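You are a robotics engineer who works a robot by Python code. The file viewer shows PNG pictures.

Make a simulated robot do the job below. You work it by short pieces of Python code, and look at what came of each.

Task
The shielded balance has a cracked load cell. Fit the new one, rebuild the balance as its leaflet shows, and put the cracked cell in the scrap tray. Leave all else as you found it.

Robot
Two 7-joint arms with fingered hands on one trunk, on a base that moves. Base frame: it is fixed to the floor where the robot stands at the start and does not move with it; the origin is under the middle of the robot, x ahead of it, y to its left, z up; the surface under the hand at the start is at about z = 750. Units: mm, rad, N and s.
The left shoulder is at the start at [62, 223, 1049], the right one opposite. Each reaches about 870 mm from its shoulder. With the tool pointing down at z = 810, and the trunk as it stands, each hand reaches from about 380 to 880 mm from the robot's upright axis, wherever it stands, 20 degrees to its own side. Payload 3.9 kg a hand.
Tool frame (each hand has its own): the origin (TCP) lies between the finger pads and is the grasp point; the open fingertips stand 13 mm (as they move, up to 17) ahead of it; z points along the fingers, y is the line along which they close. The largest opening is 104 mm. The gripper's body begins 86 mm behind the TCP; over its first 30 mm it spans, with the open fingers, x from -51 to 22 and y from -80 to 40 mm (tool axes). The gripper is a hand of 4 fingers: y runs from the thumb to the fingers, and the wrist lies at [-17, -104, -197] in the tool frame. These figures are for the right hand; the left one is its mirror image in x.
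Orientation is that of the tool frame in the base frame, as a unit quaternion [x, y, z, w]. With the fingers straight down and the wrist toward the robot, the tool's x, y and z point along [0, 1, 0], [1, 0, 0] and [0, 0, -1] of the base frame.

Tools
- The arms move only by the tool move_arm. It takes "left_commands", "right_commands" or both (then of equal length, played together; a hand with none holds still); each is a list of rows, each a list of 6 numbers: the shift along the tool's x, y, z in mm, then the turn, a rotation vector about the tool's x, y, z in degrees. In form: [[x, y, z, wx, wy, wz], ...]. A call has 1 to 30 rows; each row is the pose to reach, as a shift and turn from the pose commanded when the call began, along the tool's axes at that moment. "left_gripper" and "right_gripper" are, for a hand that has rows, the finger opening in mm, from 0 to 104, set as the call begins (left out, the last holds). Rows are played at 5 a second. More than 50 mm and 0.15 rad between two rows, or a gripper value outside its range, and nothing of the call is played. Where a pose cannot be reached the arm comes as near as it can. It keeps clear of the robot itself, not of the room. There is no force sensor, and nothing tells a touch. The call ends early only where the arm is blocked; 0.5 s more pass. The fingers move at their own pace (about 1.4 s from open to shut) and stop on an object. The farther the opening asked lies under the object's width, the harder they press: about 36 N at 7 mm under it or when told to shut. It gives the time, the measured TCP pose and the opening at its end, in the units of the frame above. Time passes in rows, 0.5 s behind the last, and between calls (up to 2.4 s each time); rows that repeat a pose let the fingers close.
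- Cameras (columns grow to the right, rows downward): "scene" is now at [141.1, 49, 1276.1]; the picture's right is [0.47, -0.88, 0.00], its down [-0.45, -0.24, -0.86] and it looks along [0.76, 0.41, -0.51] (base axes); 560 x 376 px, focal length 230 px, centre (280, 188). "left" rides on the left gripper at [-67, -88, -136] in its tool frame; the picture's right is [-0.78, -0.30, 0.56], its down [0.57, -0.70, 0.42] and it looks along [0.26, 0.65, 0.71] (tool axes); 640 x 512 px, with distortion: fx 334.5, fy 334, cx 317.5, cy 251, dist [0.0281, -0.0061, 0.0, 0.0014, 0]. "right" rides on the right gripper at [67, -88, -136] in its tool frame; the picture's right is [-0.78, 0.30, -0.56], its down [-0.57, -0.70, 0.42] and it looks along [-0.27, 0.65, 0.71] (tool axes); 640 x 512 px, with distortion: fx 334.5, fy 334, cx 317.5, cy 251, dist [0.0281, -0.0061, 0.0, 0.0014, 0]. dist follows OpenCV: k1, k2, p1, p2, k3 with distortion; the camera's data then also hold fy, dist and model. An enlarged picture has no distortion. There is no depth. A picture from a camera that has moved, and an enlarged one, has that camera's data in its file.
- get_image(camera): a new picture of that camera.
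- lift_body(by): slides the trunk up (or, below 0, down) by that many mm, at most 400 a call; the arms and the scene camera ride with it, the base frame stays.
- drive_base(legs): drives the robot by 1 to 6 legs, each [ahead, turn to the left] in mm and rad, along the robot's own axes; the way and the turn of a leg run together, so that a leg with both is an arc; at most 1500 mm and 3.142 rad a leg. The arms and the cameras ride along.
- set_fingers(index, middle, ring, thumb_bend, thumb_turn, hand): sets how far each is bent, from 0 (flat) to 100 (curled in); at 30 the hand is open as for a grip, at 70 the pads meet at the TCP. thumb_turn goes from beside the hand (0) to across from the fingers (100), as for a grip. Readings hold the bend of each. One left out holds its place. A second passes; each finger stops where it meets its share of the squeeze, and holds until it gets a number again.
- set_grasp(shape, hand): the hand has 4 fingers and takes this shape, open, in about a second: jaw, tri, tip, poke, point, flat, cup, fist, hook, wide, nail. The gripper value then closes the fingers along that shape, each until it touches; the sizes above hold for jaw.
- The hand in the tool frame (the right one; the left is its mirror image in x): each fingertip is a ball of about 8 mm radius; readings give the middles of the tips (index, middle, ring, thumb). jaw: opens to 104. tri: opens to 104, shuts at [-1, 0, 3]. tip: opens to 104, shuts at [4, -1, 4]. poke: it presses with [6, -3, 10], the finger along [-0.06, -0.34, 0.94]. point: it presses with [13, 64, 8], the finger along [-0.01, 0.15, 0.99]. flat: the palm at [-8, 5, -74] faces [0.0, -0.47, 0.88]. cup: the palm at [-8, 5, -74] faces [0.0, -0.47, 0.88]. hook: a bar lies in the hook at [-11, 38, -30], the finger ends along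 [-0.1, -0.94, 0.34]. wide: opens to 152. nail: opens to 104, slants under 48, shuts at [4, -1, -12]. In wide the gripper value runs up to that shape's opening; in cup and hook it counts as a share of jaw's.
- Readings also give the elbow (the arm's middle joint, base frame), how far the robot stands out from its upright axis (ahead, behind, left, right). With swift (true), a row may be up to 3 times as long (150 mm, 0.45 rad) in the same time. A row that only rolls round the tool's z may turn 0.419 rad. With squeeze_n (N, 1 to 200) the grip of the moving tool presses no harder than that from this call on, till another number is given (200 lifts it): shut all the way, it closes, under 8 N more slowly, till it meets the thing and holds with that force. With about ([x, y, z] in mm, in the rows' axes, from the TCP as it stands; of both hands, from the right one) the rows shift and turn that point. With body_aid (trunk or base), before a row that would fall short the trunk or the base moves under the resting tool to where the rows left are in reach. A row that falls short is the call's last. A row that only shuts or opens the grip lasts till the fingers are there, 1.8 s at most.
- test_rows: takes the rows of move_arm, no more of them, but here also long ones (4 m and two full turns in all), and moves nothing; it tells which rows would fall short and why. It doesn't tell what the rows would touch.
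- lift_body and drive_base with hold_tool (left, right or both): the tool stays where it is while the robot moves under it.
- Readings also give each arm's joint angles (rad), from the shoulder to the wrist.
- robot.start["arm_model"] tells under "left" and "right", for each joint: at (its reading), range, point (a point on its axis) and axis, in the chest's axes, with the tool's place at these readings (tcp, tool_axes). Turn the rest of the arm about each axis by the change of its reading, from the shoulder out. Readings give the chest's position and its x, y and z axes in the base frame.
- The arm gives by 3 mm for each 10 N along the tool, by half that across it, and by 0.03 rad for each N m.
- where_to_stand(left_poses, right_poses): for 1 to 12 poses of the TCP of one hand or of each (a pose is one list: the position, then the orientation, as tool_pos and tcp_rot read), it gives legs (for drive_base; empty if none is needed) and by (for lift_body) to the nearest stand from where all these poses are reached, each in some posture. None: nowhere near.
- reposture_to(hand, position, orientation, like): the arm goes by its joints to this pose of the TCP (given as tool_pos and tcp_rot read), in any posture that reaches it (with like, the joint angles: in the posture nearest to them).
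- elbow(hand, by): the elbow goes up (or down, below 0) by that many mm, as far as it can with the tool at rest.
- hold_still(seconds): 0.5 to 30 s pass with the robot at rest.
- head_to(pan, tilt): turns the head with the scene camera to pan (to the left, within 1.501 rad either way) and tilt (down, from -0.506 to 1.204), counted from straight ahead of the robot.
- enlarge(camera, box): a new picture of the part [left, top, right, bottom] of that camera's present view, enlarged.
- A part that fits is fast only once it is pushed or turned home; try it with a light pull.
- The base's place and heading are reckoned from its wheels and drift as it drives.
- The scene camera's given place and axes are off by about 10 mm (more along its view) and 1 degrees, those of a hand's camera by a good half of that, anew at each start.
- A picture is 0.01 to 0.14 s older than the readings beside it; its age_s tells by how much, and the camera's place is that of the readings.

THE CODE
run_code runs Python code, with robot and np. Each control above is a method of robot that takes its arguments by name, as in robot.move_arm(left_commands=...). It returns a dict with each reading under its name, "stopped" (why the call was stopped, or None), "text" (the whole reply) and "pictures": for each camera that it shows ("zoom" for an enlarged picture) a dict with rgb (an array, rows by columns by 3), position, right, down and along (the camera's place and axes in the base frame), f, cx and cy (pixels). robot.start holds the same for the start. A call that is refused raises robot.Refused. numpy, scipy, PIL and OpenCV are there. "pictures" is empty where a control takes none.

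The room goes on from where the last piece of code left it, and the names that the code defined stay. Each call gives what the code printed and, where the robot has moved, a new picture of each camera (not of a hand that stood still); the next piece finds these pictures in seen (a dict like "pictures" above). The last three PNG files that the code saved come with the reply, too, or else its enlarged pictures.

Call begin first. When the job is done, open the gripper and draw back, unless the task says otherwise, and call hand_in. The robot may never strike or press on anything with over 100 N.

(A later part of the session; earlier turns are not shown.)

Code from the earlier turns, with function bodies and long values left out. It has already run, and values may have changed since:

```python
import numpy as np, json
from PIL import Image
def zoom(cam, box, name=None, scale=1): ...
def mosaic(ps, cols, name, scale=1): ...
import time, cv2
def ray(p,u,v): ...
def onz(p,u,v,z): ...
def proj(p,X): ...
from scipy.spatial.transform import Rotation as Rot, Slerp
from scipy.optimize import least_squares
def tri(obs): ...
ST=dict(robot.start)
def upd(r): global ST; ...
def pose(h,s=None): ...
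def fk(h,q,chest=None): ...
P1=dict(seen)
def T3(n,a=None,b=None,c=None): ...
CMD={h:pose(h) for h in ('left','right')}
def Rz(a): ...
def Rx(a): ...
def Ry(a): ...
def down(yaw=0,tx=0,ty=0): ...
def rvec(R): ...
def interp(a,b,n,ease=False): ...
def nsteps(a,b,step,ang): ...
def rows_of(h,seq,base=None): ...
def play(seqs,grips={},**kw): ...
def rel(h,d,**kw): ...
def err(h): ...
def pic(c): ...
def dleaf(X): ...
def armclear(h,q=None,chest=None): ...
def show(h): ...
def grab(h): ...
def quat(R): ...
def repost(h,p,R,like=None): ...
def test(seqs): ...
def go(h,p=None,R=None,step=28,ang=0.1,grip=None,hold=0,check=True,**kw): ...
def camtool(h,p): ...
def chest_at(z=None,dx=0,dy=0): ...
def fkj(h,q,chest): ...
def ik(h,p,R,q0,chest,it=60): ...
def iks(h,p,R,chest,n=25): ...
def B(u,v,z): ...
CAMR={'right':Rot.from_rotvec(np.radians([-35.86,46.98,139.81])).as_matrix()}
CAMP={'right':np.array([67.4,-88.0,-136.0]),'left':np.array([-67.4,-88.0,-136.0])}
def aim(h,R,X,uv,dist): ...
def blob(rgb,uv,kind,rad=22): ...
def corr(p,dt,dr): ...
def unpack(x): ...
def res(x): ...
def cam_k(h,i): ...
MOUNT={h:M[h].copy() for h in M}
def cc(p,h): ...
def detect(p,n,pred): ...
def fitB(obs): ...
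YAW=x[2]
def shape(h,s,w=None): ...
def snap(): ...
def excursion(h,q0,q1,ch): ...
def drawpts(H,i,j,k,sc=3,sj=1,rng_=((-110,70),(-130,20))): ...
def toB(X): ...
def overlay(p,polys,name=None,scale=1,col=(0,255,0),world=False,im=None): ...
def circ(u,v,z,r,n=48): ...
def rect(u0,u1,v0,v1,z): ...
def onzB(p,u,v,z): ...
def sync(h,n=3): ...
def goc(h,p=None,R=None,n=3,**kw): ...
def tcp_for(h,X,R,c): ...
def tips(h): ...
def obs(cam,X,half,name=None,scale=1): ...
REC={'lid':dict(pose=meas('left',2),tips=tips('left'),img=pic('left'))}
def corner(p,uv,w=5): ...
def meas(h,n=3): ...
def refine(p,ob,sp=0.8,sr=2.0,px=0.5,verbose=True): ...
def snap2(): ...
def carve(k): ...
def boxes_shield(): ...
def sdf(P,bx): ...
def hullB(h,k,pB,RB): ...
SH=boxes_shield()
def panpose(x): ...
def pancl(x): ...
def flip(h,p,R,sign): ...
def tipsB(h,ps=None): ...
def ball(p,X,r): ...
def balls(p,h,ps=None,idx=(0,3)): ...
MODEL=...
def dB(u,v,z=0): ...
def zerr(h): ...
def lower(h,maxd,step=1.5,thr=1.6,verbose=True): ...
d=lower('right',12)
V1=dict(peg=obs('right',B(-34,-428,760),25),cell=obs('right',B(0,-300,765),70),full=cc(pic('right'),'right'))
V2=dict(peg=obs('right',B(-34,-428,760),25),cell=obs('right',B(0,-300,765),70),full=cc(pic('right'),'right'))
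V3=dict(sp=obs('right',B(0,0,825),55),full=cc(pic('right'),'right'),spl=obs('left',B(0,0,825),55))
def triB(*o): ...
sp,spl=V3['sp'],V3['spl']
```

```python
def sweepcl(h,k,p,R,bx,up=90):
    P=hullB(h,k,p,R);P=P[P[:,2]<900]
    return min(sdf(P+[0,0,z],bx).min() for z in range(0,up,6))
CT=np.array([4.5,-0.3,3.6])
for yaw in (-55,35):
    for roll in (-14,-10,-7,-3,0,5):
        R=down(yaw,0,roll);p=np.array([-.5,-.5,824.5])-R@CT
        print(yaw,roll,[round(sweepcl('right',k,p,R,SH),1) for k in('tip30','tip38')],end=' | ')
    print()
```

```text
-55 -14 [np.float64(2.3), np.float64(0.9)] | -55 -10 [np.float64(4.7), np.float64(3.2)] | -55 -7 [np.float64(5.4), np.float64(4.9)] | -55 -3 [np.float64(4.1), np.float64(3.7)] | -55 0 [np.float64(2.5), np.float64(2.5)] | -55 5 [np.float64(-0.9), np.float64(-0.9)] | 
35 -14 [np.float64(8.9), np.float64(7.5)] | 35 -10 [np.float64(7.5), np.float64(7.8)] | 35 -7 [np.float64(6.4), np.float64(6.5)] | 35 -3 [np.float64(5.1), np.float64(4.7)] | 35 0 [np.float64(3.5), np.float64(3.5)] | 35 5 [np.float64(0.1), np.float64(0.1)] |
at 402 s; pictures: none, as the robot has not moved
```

```python
go('right',grip=36,hold=4,check=False);print(tips('right'))
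RB=down(-55,-1.5,-5);SPR=Rz(YAW)@RB;T=np.array(tips('right'));CT=(T[0]+T[3])/2;print(CT)
SPP=B(-.5,-.5,824.8)-SPR@CT
go('right',SPP+[0,0,130],SPR);show('right')
goc('right',SPP+[0,0,85],SPR,step=12);print(tipsB('right')[[0,3]])
goc('right',SPP+[0,0,25],SPR,step=6);show('right');print(tipsB('right',meas('right'))[[0,3]])
SPM=[rect(-41.5,40.5,-6.1,5.1,827),rect(-6.1,5.1,-41.5,40.5,827)]
a=cc(zoom('right',[130,200,430,440]),'right');b=obs('left',B(0,0,850),70)
mosaic([overlay(q,MODEL[1:]+SPM+balls(q,'right'),scale=1.3) for q in (a,b)],2,'a.png')
```

```text
[[8.9, 24.2, 5.1], [-11.3, -3.7, -46.0], [-30.5, -6.8, -53.6], [0.7, -26.7, 3.8]]
[ 4.8  -1.25  4.45]
right tcp [704.1 488.6 962.2] err [ 0.41 -2.43  2.52] [ 0.16 -0.2   0.12] w 32.8 q [ 1.79  0.11 -1.95  1.03 -1.58  1.49 -0.97] elbow [547.3, 289.7, 1338.7] {'upper': 320, 'fore': 183, 'hand': 155, 'cam': 203} chest [171.9, 377.7, 1289.0]
[[ 17.23 -19.3  909.42]
 [-18.67  17.72 910.05]]
right tcp [703.2 491.5 853.8] err [-0.49  0.47 -0.88] [ 0.02 -0.12  0.48] w 32.8 q [ 1.46 -0.04 -1.85  0.76 -1.89  1.46 -1.  ] elbow [534.3, 304.8, 1234.1] {'upper': 222, 'fore': 118, 'hand': 118, 'cam': 189} chest [172.3, 376.6, 1290.0]
[[ 16.32 -18.12 849.07]
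 [-19.75  18.74 849.67]]
at 415 s; pictures: scene, right, a.png
```

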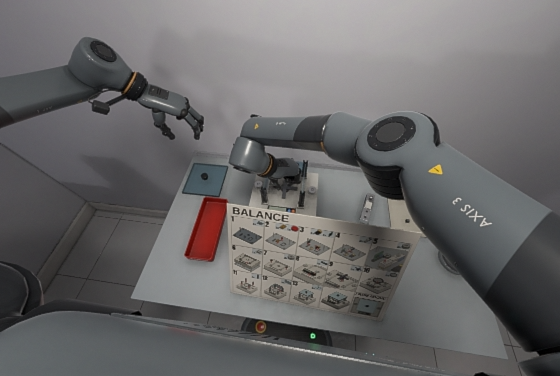

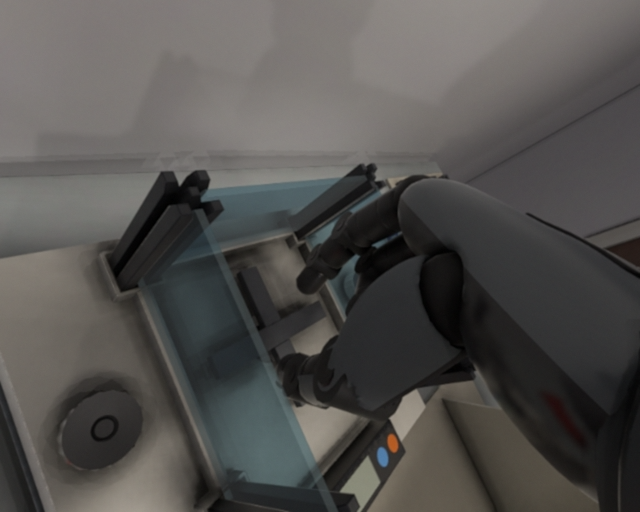

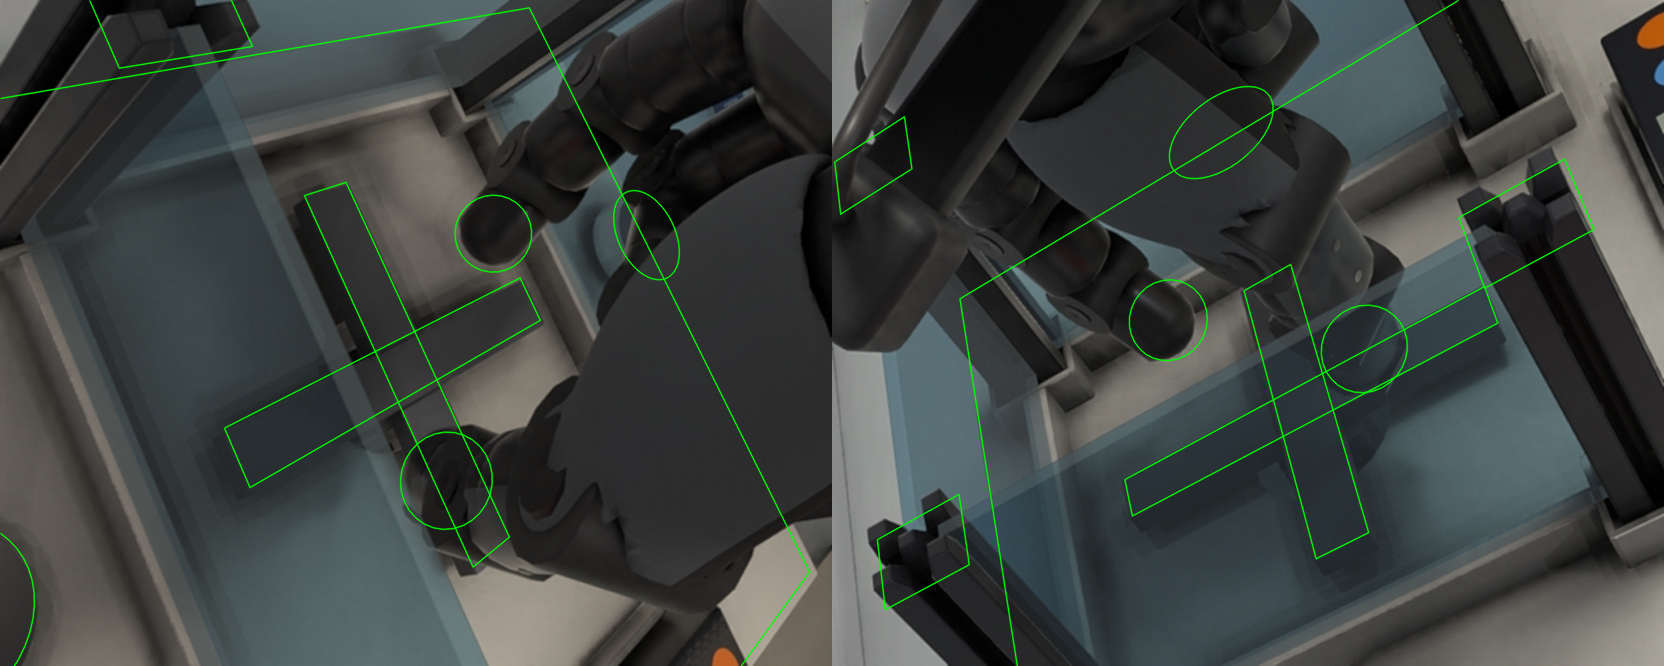

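```python
go('right',SPP+dB(0.8,-0.5,0),step=4);ps=meas('right');print(tipsB('right',ps)[[0,3]],ps[0]-CMD['right'][0])
def zsp(): return cc(zoom('right',[180,220,420,412]),'right')
a=zsp();REC['sp_pre']=a
go('right',grip=5,hold=6,squeeze_n=15,check=False);print(ST['right_width'],tips('right'))
REC['sp']=dict(pose=meas('right',3),cmd=CMD['right'],tips=tips('right'),img=pic('right'),z=zsp());print(tipsB('right',REC['sp']['pose'])[[0,3]])
rel('right',(0,0,10),step=2);show('right');print(tips('right'))
c=zsp();d=obs('left',B(0,0,835),60)
mosaic([overlay(q,SPM,scale=1.2) for q in (a,REC['sp']['z'],c,d)],2,'a.png')
```

```text
[[ 18.04 -19.99 824.47]
 [-17.99  16.9  825.19]] [-0.19 -0.59  0.02]
18.8 [[8.4, 13.2, 3.4], [-11.3, -1.7, -56.7], [-29.7, -5.1, -64.4], [-1.1, -18.7, 1.9]]
[[ 11.59 -10.85 825.99]
 [-14.44   9.89 827.42]]
right tcp [704.4 489.1 837.5] err [-0.15 -1.53 -2.18] [ 0.13 -0.09  0.22] w 18.4 q [ 1.28 -0.04 -1.55  0.73 -2.27  1.56 -1.07] elbow [523.3, 285.8, 1195.3] {'upper': 182, 'fore': 111, 'hand': 115, 'cam': 194} chest [172.8, 376.8, 1289.9]
[[8.4, 13.2, 3.4], [-11.3, -1.7, -56.7], [-29.7, -5.1, -64.4], [-0.7, -17.4, 1.7]]
at 422 s; pictures: scene, right, a.png
```

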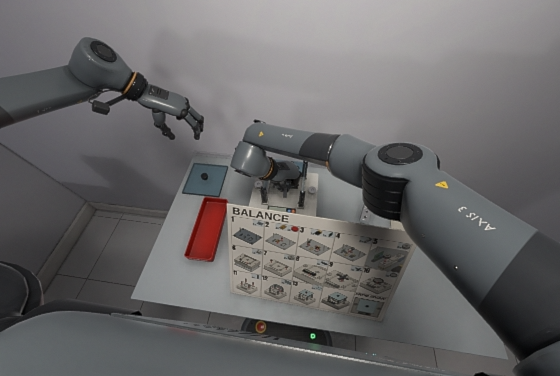

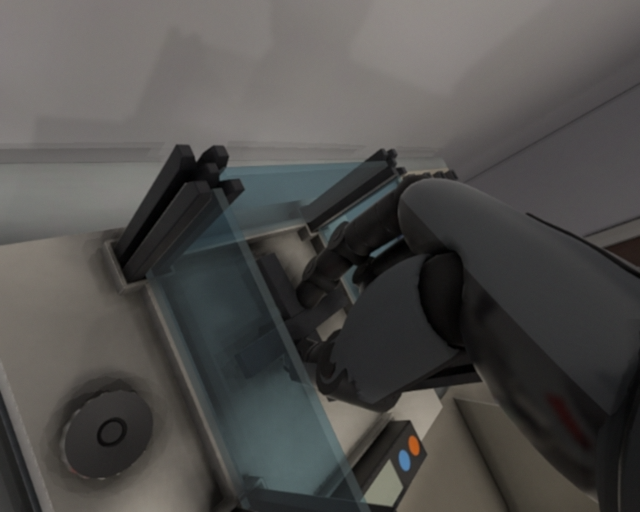

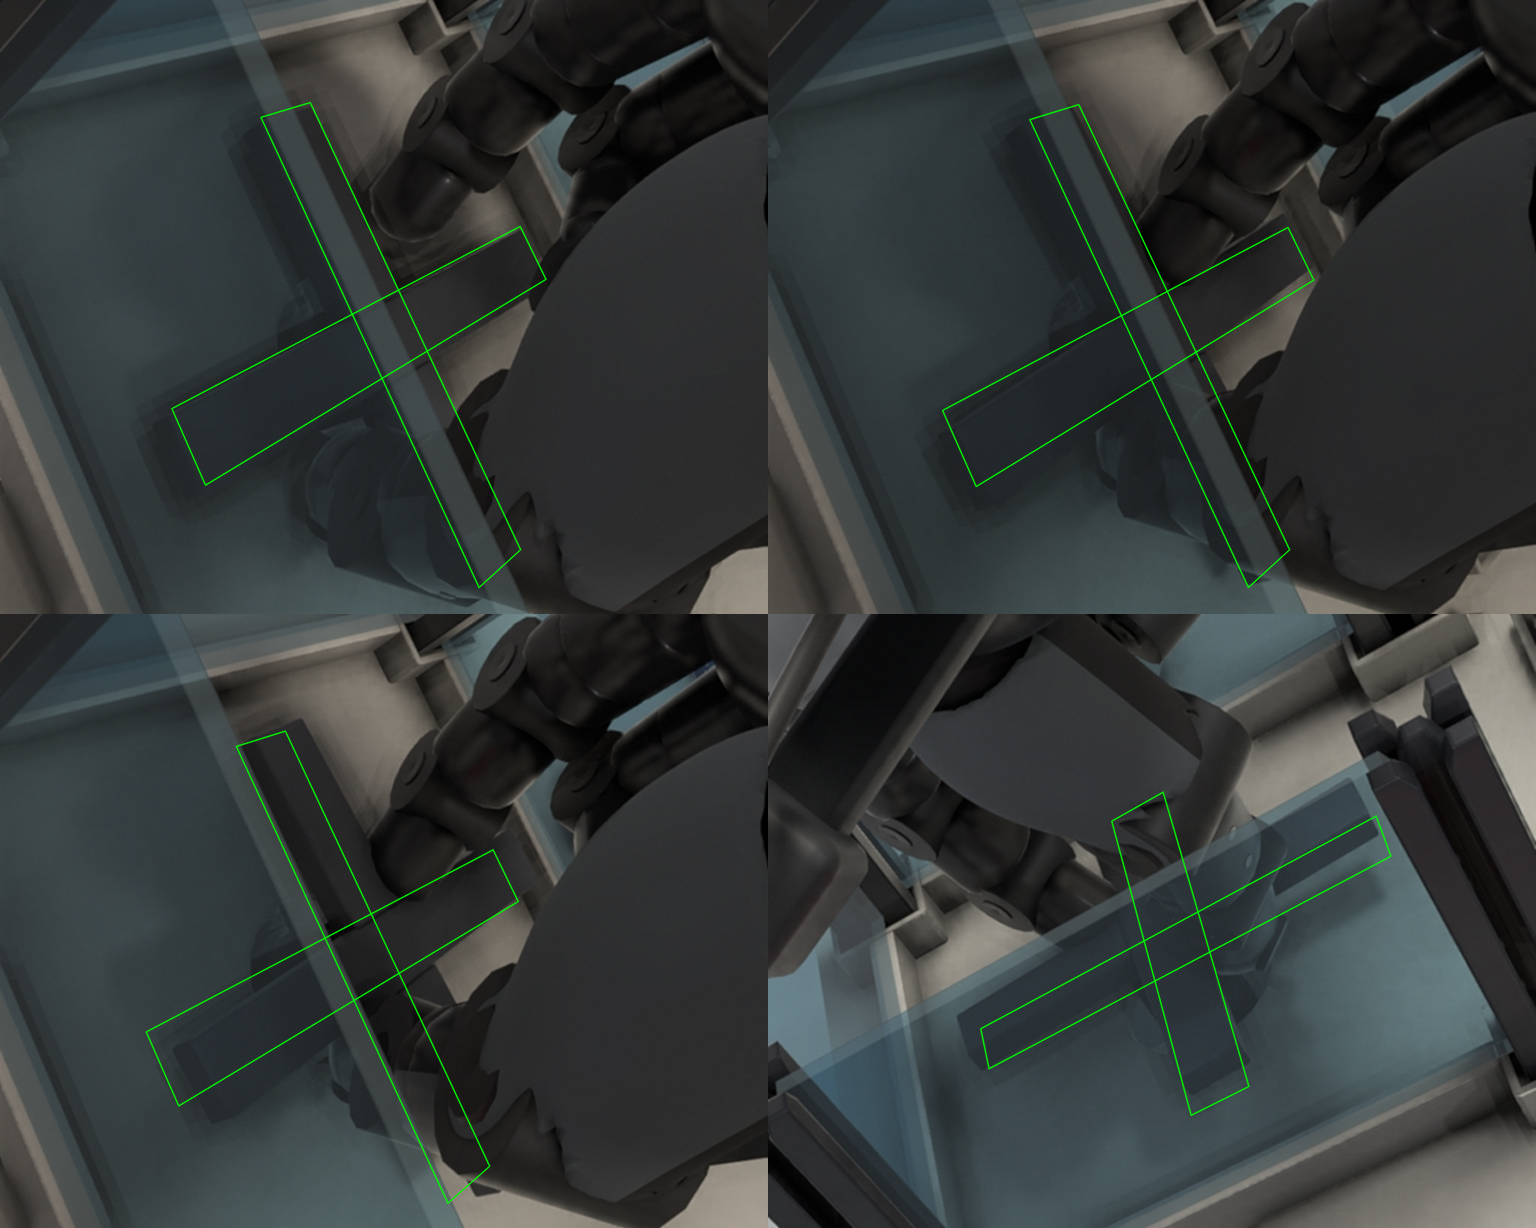

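```python
ims=[]
for dz in (8,22):
    rel('right',(0,0,dz),step=2.5);show('right');print(tips('right'))
    ims+=[zsp(),obs('left',B(0,0,845),60)]
mosaic(ims,2,'a.png',1.2)
```

```text
right tcp [702.6 490.7 847.9] err [-1.95  0.07  0.22] [0.09 0.03 0.37] w 18.0 q [ 1.29 -0.01 -1.54  0.77 -2.25  1.58 -1.06] elbow [528.2, 283.6, 1207.1] {'upper': 188, 'fore': 114, 'hand': 116, 'cam': 189} chest [172.0, 378.4, 1290.6]
[[8.4, 13.2, 3.4], [-11.3, -1.7, -56.7], [-29.7, -5.1, -64.4], [-2.9, -17.9, 2.0]]
right tcp [704.6 491.  869.4] err [ 0.05  0.37 -0.28] [ 0.13 -0.08  0.48] w 18.3 q [ 1.33  0.03 -1.53  0.83 -2.23  1.62 -1.06] elbow [536.6, 280.3, 1211.6] {'upper': 199, 'fore': 125, 'hand': 125, 'cam': 189} chest [172.0, 378.5, 1290.6]
[[8.4, 13.2, 3.4], [-11.3, -1.7, -56.7], [-30.1, -3.9, -63.6], [-1.5, -18.0, 1.9]]
at 425 s; pictures: scene, right, a.png
```

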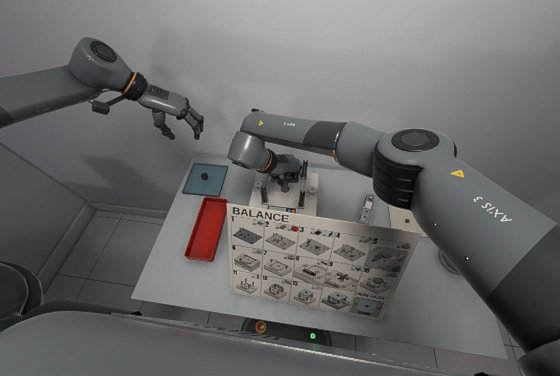

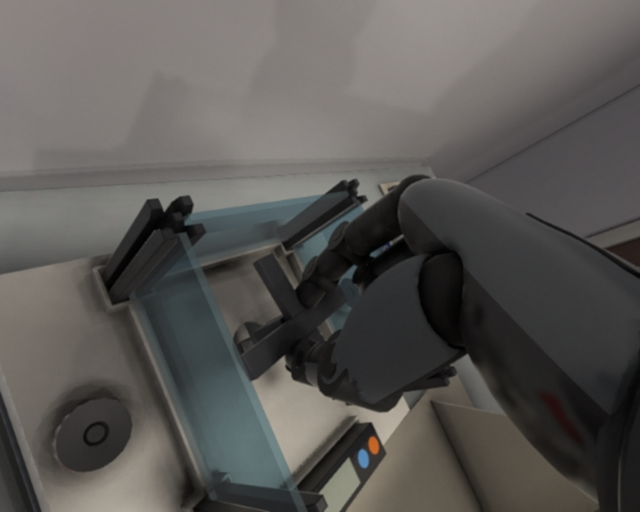

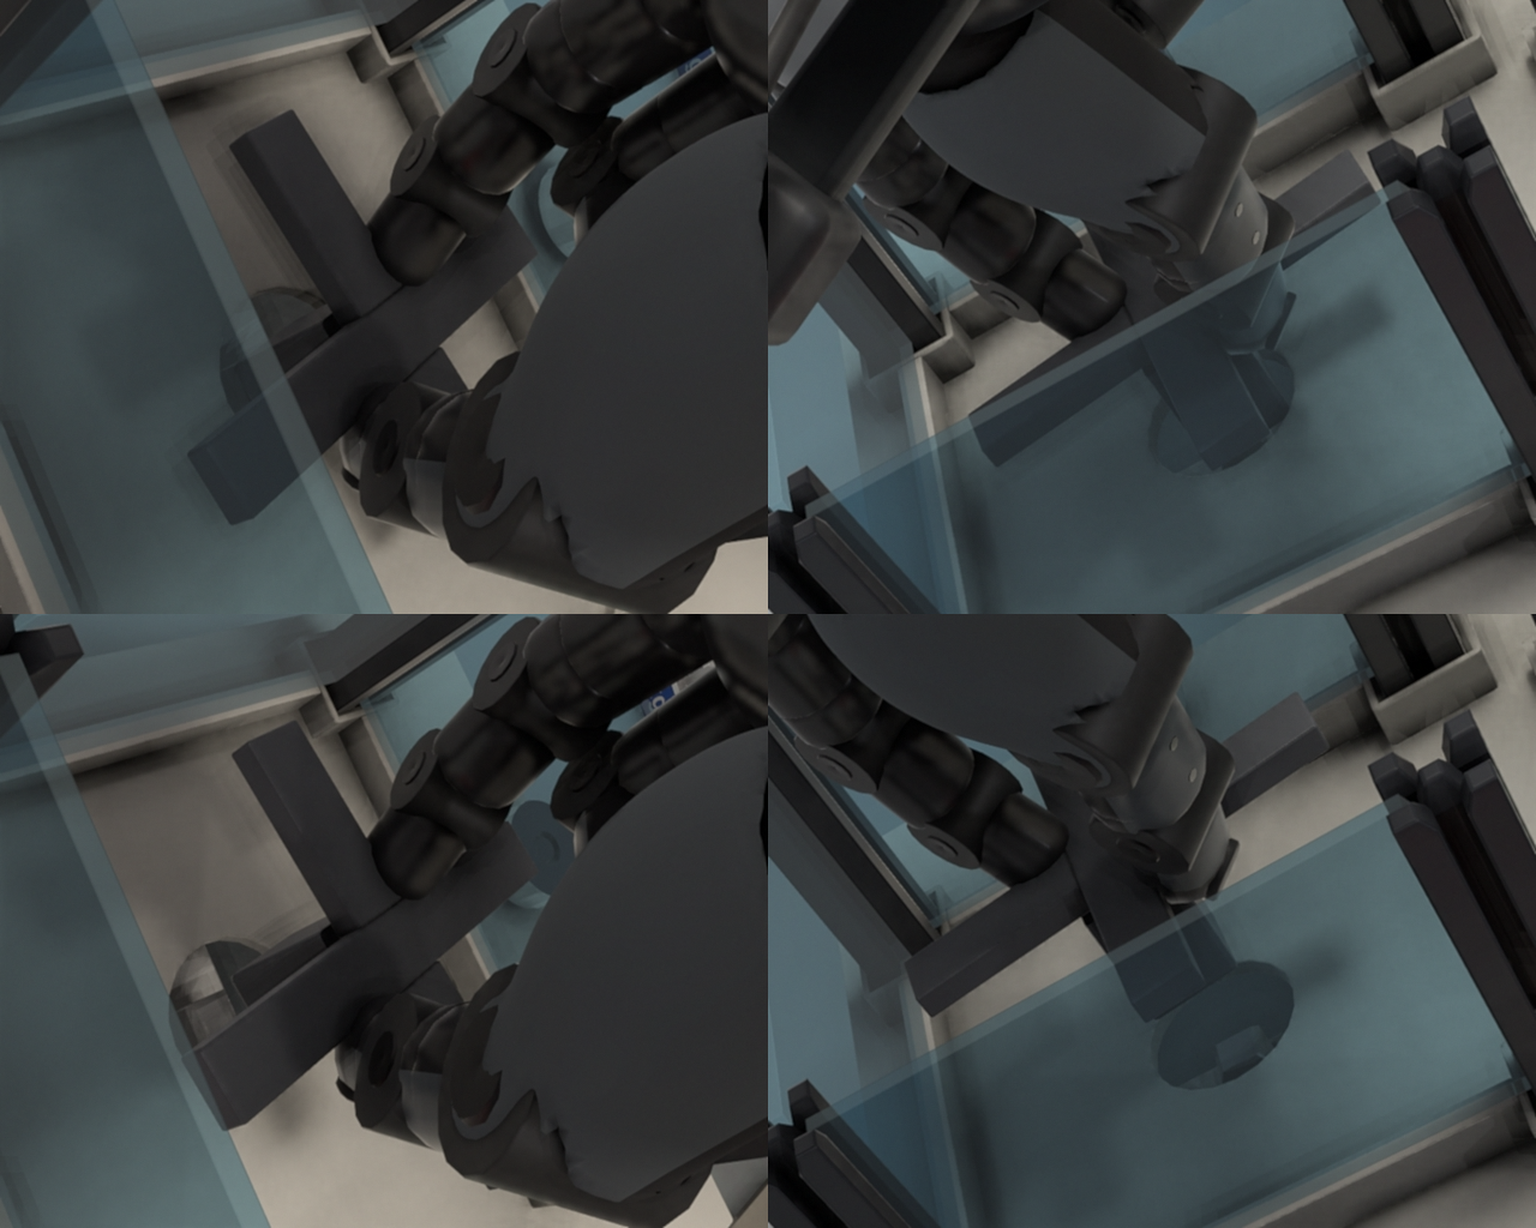

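```python
rel('right',(0,0,85),step=8);rel('right',dB(0,-10,0));ps=meas('right')
a=zsp();b=obs('left',ps[0]+[0,0,-10],55);c=obs('scene',ps[0]+[0,0,-10],55)
def bright(p,g=0.6):
    q=dict(p);q['rgb']=(255*(p['rgb']/255.)**g).astype(np.uint8);return q
mosaic([bright(a),bright(b)],2,'a.png',1.5)
SPV=(a,b,ps)
```

```text
at 429 s; pictures: scene, right, a.png
```

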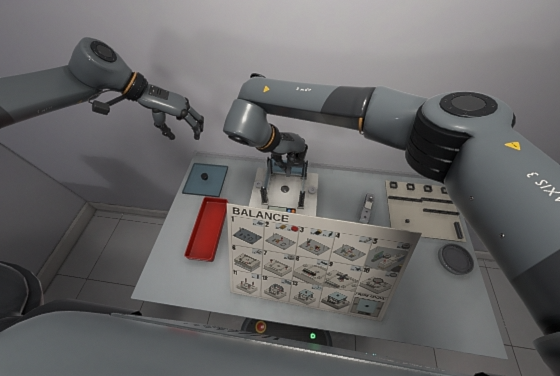

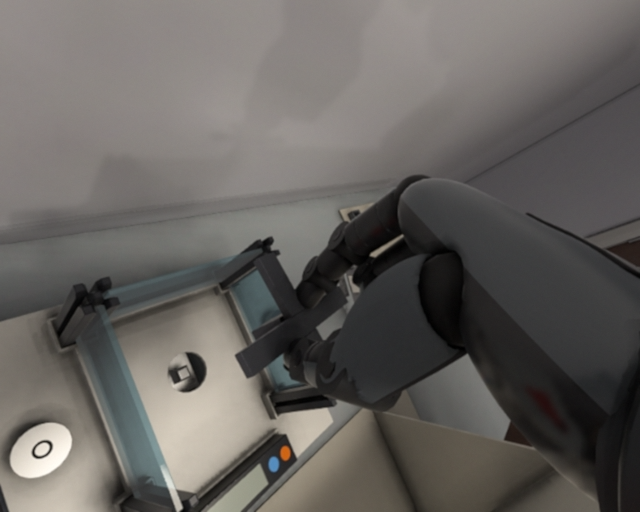

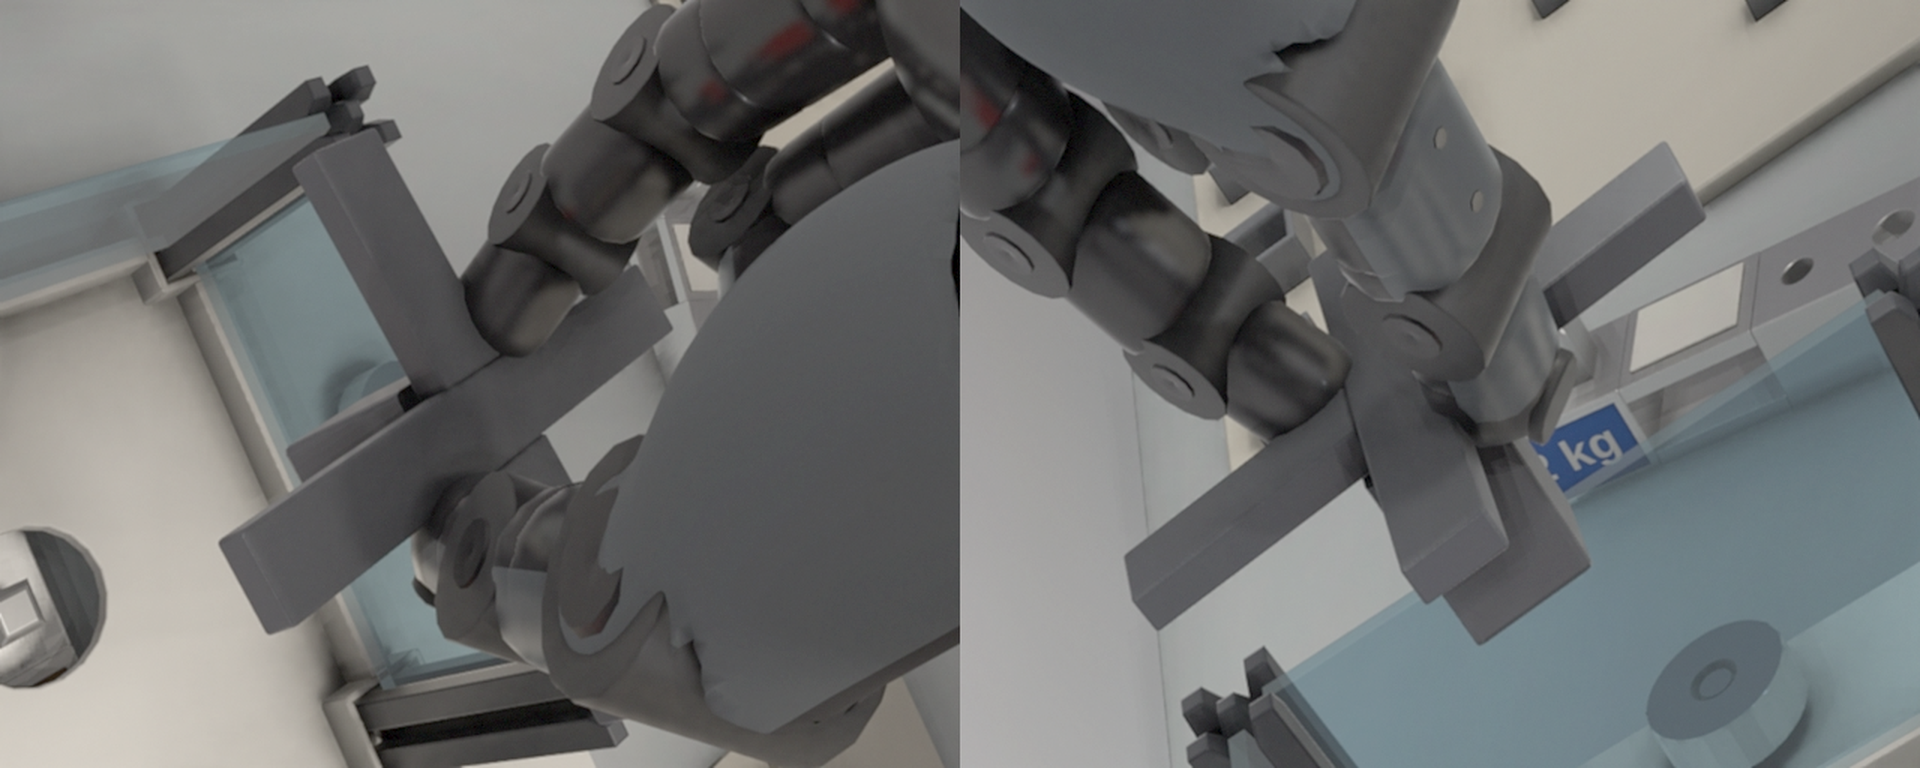

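```python
def px(u,v,s,ox=0,oy=0): return (np.array([u-ox,v-oy],float)+0.5)/s-0.5
def fitpose(ob,p0,R0,extra=(),camfree=()):
    ne=len(extra)
    def f(x):
        R=R0@Rot.from_rotvec(x[3:6]*0.01).as_matrix();p=p0+x[:3];e=x[6:6+ne];c=x[6+ne:].reshape(-1,3);r=[]
        for q,X,uv in ob:
            X=X(e) if callable(X) else X;sh=0
            for k,cq in enumerate(camfree):
                if cq is q: sh=c[k]
            r.append(proj(q,p+R@np.array(X,float)+sh)[0]-uv)
        return np.r_[np.ravel(r),c.ravel()/1.0]
    s=least_squares(f,np.r_[np.zeros(6),extra,np.zeros(3*len(camfree))],loss='soft_l1')
    x=s.x;print('res',np.abs(f(x)[:2*len(ob)]).reshape(-1,2).max(1).round(1),'extra',x[6:])
    return p0+x[:3],R0@Rot.from_rotvec(x[3:6]*0.01).as_matrix(),x[6:6+ne]
def eul(R): return Rot.from_matrix(Rz(-YAW)@R).as_euler('zyx',degrees=True)
a,b,ps=SPV;w=5.65
def SP(su,sv,t): return lambda e:(su*(41 if abs(su)==2 else e[3])/abs(su),sv*(41 if abs(sv)==2 else e[3])/abs(sv),-t*e[0])
oa=[(SP(1,2,0),243,538),(SP(-1,2,0),299,620),(SP(1,2,1),220,545),(SP(-1,2,1),270,632),(SP(2,1,0),316,160),(SP(2,-1,0),377,137),(SP(2,1,1),293,170),(SP(1,-2,0),637,265),(SP(-1,-2,0),671,324),(lambda e:(e[1],-e[1],-e[2]),287,450)]
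ob=[(SP(1,2,0),1403,570),(SP(-1,2,0),1486,512),(SP(1,2,1),1427,602),(SP(-1,2,1),1507,545),(SP(2,-1,0),1125,556),(SP(2,1,0),1133,597),(SP(2,1,1),1157,630),(SP(-2,-1,0),1665,142),(SP(-2,1,0),1686,178),(SP(-2,1,1),1706,214),(lambda e:(e[1],e[1],-e[2]),1480,644),(lambda e:(-e[1],e[1],-e[2]),1590,564)]
p,R,e=fitpose([(a,X,px(u,v,1.5)) for X,u,v in oa]+[(b,X,px(u,v,1.5,960)) for X,u,v in ob],ps[0],Rz(YAW),extra=(7,8,35,5.65),camfree=(b,))
print(toB(p),eul(R),toB(ps[0]))
def campose(q,h):
    C=np.array([q['right'],q['down'],q['along']]).T;C0=C@Rot.from_rotvec(MOUNT[h][3:]*1e-3).as_matrix().T
    c0=q['position']-C0@MOUNT[h][:3];R=C0@CAMR[h].T;return c0-R@CAMP[h],R
def inv(T): return -T[1].T@T[0],T[1].T
def mul(A,Bq): return A[0]+A[1]@Bq[0],A[1]@Bq[1]
SP_IN=mul(inv(campose(a,'right')),(p,R));print(SP_IN[0],campose(a,'right')[0]-ps[0])
SPD=e
```

```text
res [ 2.5  3.4  0.5  0.9  2.8  3.1  1.4  1.2  3.4 52.3  1.2  1.   0.8  0.3  0.2  1.4  1.   1.1  1.   0.7  1.8  1.8] extra [ 5.14  8.24 32.75  5.54  0.43  2.85  0.19]
[ -1.05 -10.36 952.2 ] [4.79 0.87 2.45] [ -4.17 -13.57 954.19]
[ 4.18 -0.47  2.23] [0.05 0.59 0.61]
at 429 s; pictures: none, as the robot has not moved
```

```python
oa=oa[:-1]
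p,R,e=fitpose([(a,X,px(u,v,1.5)) for X,u,v in oa]+[(b,X,px(u,v,1.5,960)) for X,u,v in ob],ps[0],Rz(YAW),extra=(7,8,35,5.65),camfree=(b,))
print(toB(p),eul(R))
def boxw(u0,u1,v0,v1,z0,z1): return [rect(u0,u1,v0,v1,z0),rect(u0,u1,v0,v1,z1)]+[[(u,v,z0),(u,v,z1)] for u in(u0,u1) for v in(v0,v1)]
def spmodel(e): return boxw(-41,41,-e[3],e[3],0,-e[0])+boxw(-e[3],e[3],-41,41,0,-e[0])+boxw(-e[1],e[1],-e[1],e[1],-e[0],-e[2])
def place(M,T): return [np.array(P,float)@T[1].T+T[0] for P in M]
mosaic([overlay(bright(q),place(spmodel(e),(p,R)),scale=1.5,world=True) for q in(a,b)],2,'a.png')
```

```text
res [2.6 3.3 0.7 0.6 3.1 3.4 1.6 0.7 2.8 1.6 0.6 1.2 0.6 0.3 1.4 1.1 1.  1.  0.7 0.4 0.4] extra [ 5.13  8.51 32.39  5.53  0.4   2.87  0.17]
[ -1.   -10.46 952.17] [4.85 0.82 2.34]
at 429 s; pictures: a.png
```

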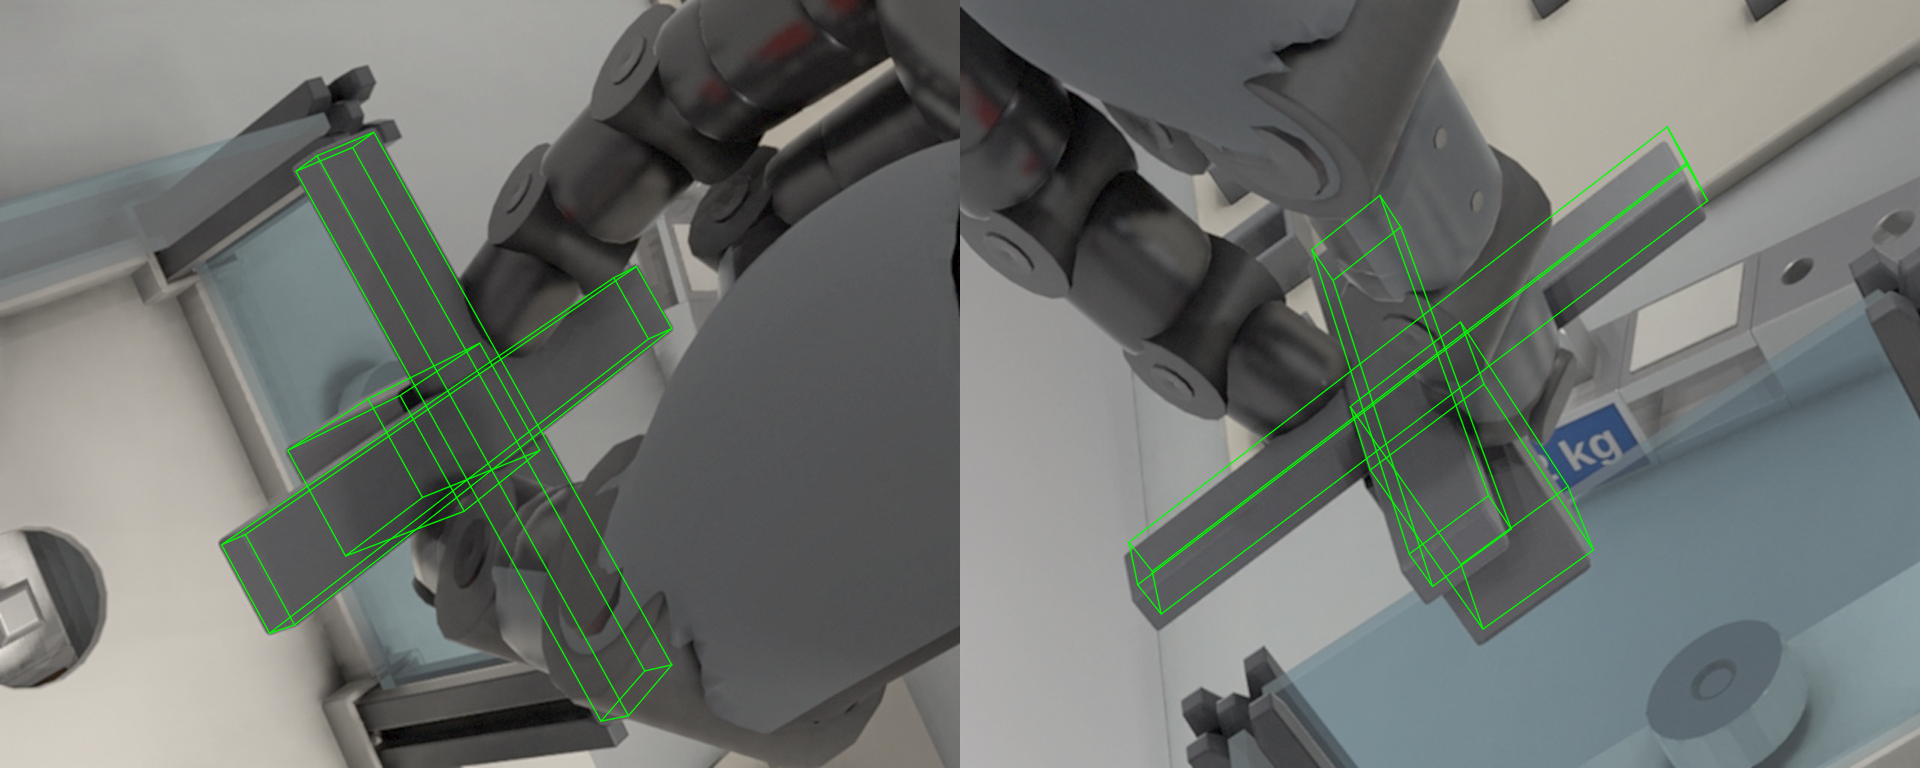

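```python
SP_IN=mul(inv(campose(a,'right')),(p,R));print(SP_IN[0], mul(inv(REC['sp']['pose']),(B(-.5,-.5,827),Rz(YAW)))[0])
def hand_for(Tobj,Tin): return mul(Tobj,inv(Tin))
PEG=np.array([-40.3,-414.7])
T=hand_for((B(*PEG,900),Rz(YAW)),SP_IN)
rel('right',(0,0,50));rel('right',dB(0,-220),step=20);show('right')
go('right',T[0]+[0,0,70],T[1],step=20);show('right')
goc('right',T[0]+[0,0,-60],T[1],step=15);show('right')
def spview():
    q=zsp();Ts=mul(campose(q,'right'),SP_IN);return q,Ts
q,Ts=spview();print(toB(Ts[0]),eul(Ts[1]));PV1=q
im1=overlay(bright(q),place(spmodel(e),Ts),scale=1.5,world=True);overlay(q,boxw(PEG[0]-5,PEG[0]+5,PEG[1]-5,PEG[1]+5,753,763),scale=1.5,im=im1,col=(255,0,0))
s=obs('scene',B(*PEG,790),80)
mosaic([im1,overlay(bright(s),place(spmodel(e),Ts),scale=1.5,world=True)],2,'a.png')
```

```text
[ 4.17 -0.36  2.26] [ 4.37 -2.19  2.31]
right tcp [ 732.6  262.  1002.5] err [ 2.16 -0.09 -2.18] [ 0.13 -0.08  0.48] w 18.3 q [ 1.43  0.94 -1.51  1.7  -2.11  1.66 -1.14] elbow [546.0, 43.2, 1319.4] {'upper': 323, 'fore': 222, 'hand': 177, 'cam': 229} chest [171.9, 378.0, 1290.9]
right tcp [711.4  76.3 971. ] err [ 1.1   0.06 -1.68] [0.28 0.31 0.61] w 18.3 q [ 1.3   1.4  -1.6   1.88 -2.23  1.44 -1.22] elbow [460.2, -59.6, 1335.3] {'upper': 370, 'fore': 174, 'hand': 146, 'cam': 189} chest [173.0, 376.1, 1290.0]
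right tcp [710.1  76.8 841.6] err [-0.2   0.56 -1.08] [-0.12 -0.33  0.14] w 18.2 q [ 1.1   1.15 -1.66  1.64 -2.4   1.3  -1.06] elbow [492.6, -29.2, 1267.6] {'upper': 318, 'fore': 94, 'hand': 96, 'cam': 179} chest [173.2, 376.6, 1290.0]
[ -40.86 -414.07  838.76] [-0.07 -0.27 -0.21]
at 439 s; pictures: scene, right, a.png
```

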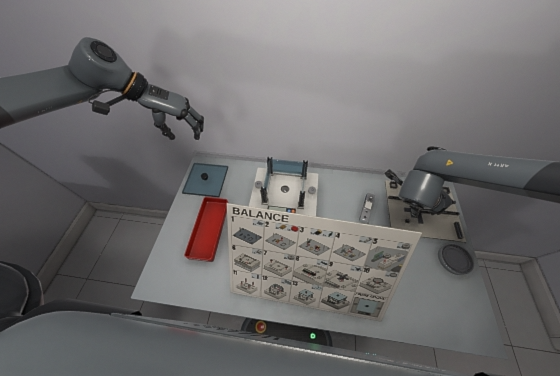

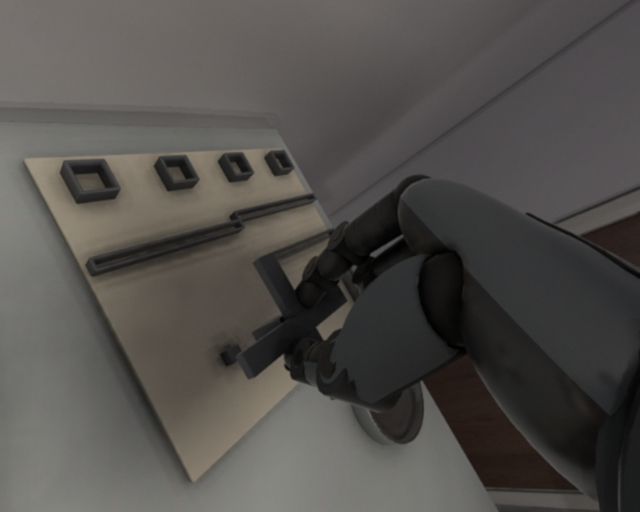

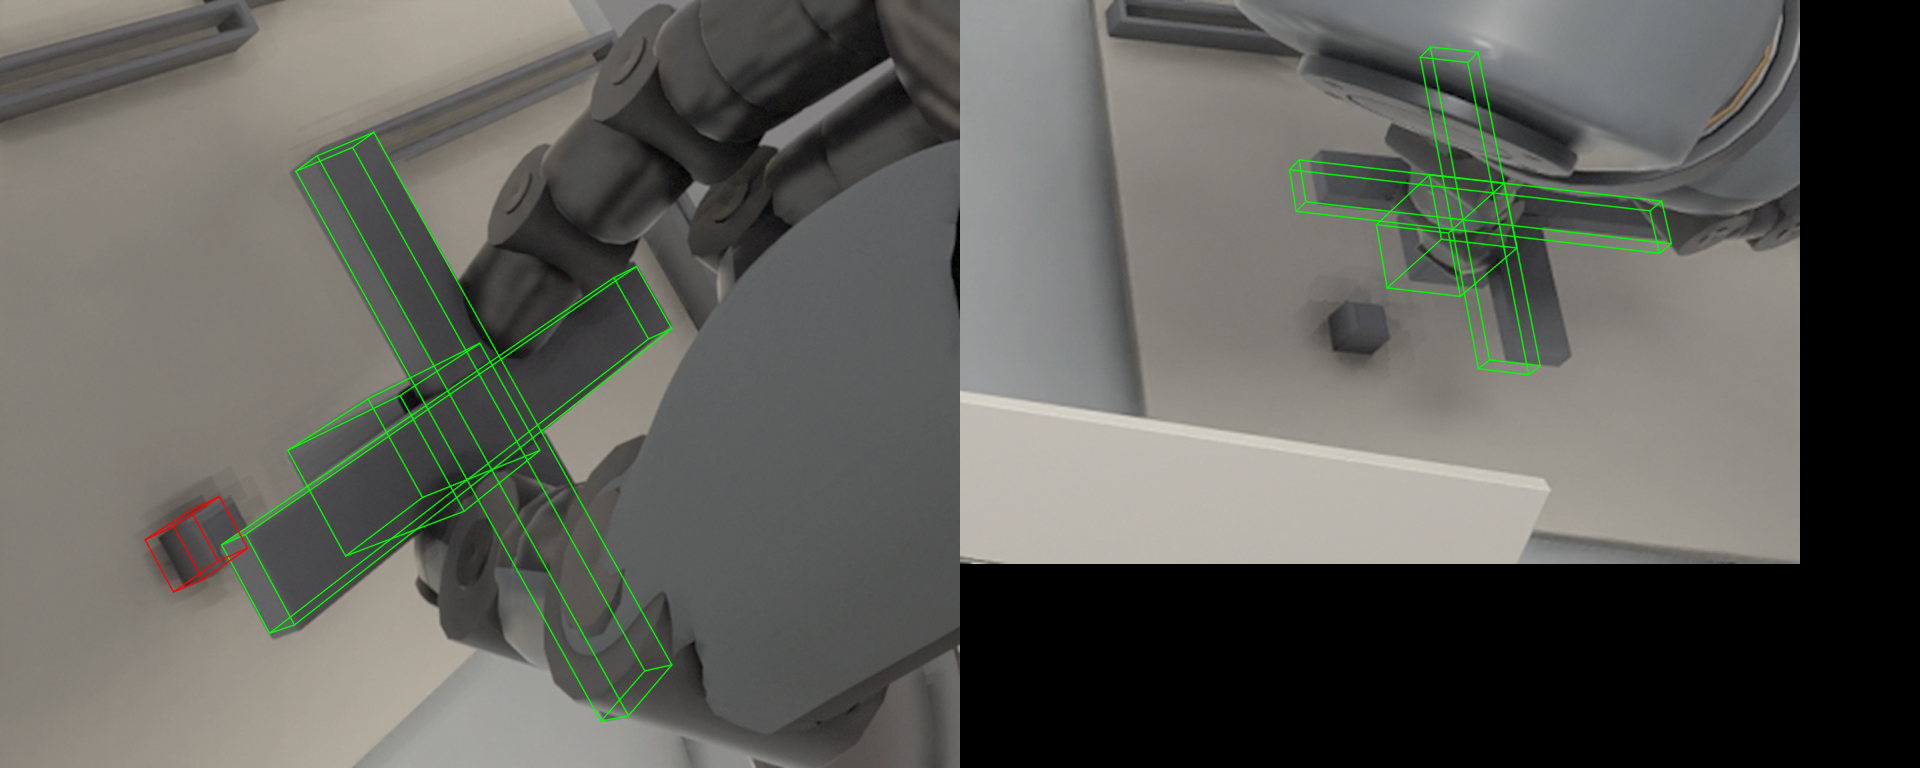

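```python
F=cc(pic('right'),'right')
c1=corner(V1['full'],(65,432));c2=corner(V2['full'],(223,457));c3=corner(F,(193,482));c4=corner(V3['full'],(425,475),3)
print(c1,c2,c3,triB((V1['full'],*c1),(V2['full'],*c2),(F,*c3)))
print(triB((V1['full'],*corner(V1['full'],(122,199))),(V2['full'],*corner(V2['full'],(242,219))),(F,*corner(F,(24,158)))))
z=cc(zoom('right',[200,330,264,381]),'right');PV2=z
mosaic([bright(z),bright(V1['peg'])],2,'a.png')
```

```text
[ 63.05 432.36] [222.68 457.02] [192.31 482.21] (array([ -86.76, -362.1 ,  754.79]), [0.7, 1.0, 0.4])
(array([ 121.87, -362.62,  756.15]), [1.0, 1.4, 0.6])
at 439 s; pictures: a.png
```

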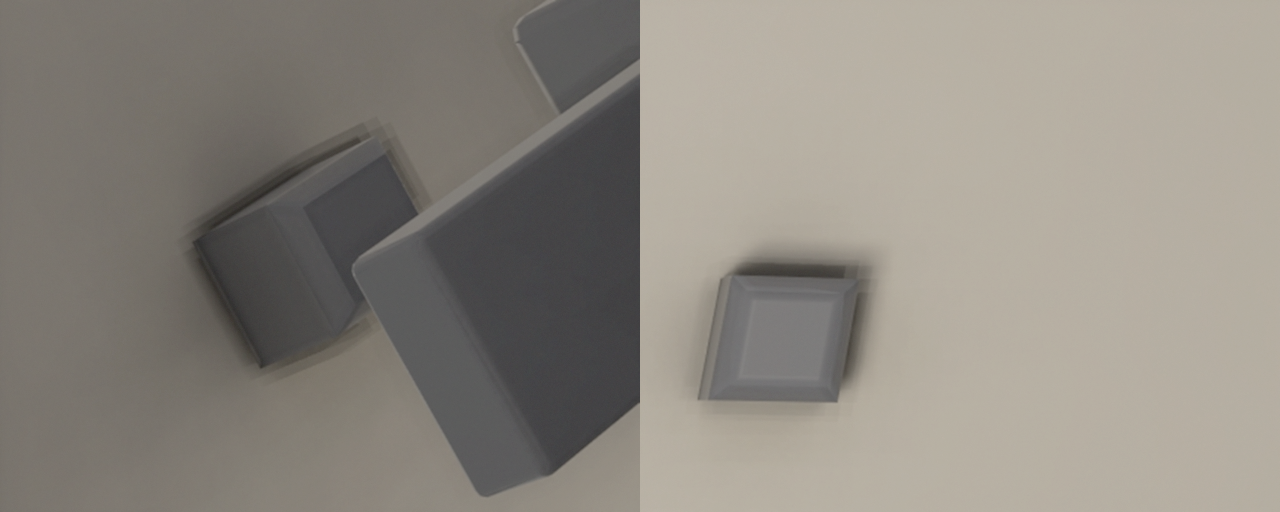

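```python
for n,aa,bb in [('top+u+v',(302,207),(107,300)),('top+u-v',(386,152),(186,302)),('ch+u+v',(268,206),(92,276)),('ch-u+v',(337,336),(70,400)),('base+u+v',(196,241),(81,279)),('base-u+v',(262,367),(59,400))]:
    print(n,triB((PV2,*aa),(V1['peg'],*bb)),onzB(PV2,*aa,755) if 'base' in n else '')
```

```text
top+u+v (array([ -37.37, -410.96,  768.55]), [0.2, 0.2]) 
top+u-v (array([ -37.3 , -416.6 ,  771.16]), [0.3, 0.3]) 
ch+u+v (array([ -35.86, -409.55,  767.53]), [0.1, 0.1]) 
ch-u+v (array([ -45.37, -409.63,  767.21]), [0.2, 0.2]) 
base+u+v (array([ -35.88, -409.58,  757.6 ]), [0.1, 0.1]) [ -36.2 -411.   755. ]
base-u+v (array([ -45.37, -409.64,  757.21]), [0.1, 0.1]) [ -45.76 -410.84  755.  ]
at 439 s; pictures: none, as the robot has not moved
```

```python
PEG=np.array([-40.6,-414.9])
T=hand_for((B(*PEG,805),Rz(YAW)),SP_IN)
goc('right',*T,step=8);show('right')
def zs2(): return cc(zoom('right',[200,260,350,380]),'right')
q=zs2();Ts=mul(campose(q,'right'),SP_IN);print(toB(Ts[0]),eul(Ts[1]),toB(mul(meas('right'),SP_IN)[0]))
im1=overlay(bright(q),place(spmodel(e),Ts),scale=1.3,world=True);overlay(q,boxw(PEG[0]-5,PEG[0]+5,PEG[1]-5,PEG[1]+5,756,766),scale=1.3,im=im1,col=(255,0,0))
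s1_=obs('scene',B(*PEG,780),50)
d=lower('right',19,thr=1.5);show('right')
q2=zs2();s2_=obs('scene',B(*PEG,780),50)
mosaic([im1,cv2.resize(bright(s1_)['rgb'],None,fx=1.5,fy=1.5),cv2.resize(bright(q2)['rgb'],None,fx=1.3,fy=1.3),cv2.resize(bright(s2_)['rgb'],None,fx=1.5,fy=1.5)],2,'a.png')
```

```text
right tcp [711.3  75.1 807. ] err [ 1.28 -0.91 -0.68] [ 0.23  0.38 -0.12] w 18.2 q [ 1.06  1.08 -1.67  1.54 -2.42  1.25 -1.05] elbow [496.2, -19.9, 1244.4] {'upper': 299, 'fore': 90, 'hand': 98, 'cam': 192} chest [173.0, 376.5, 1290.0]
[ -40.48 -415.65  805.62] [-0.01  0.21  0.25] [ -39.89 -415.86  804.98]
lower [(806.2, 0.8), (804.7, -0.8), (803.2, -0.6), (801.7, -0.4), (800.2, -0.3), (798.7, -1.7), (797.2, -0.7), (795.7, -0.5), (794.2, -0.9), (792.7, -0.5), (791.2, -0.1), (789.7, 1.0), (788.2, 2.7)] xy err [ 0.07 -0.76]
right tcp [710.4  75.3 791.4] err [ 0.38 -0.71  3.22] [ 0.34 -0.3   0.02] w 18.2 q [ 1.03  1.04 -1.67  1.49 -2.45  1.23 -1.03] elbow [497.5, -14.2, 1233.8] {'upper': 288, 'fore': 85, 'hand': 100, 'cam': 198} chest [171.5, 378.3, 1291.3]
at 450 s; pictures: scene, right, a.png
```

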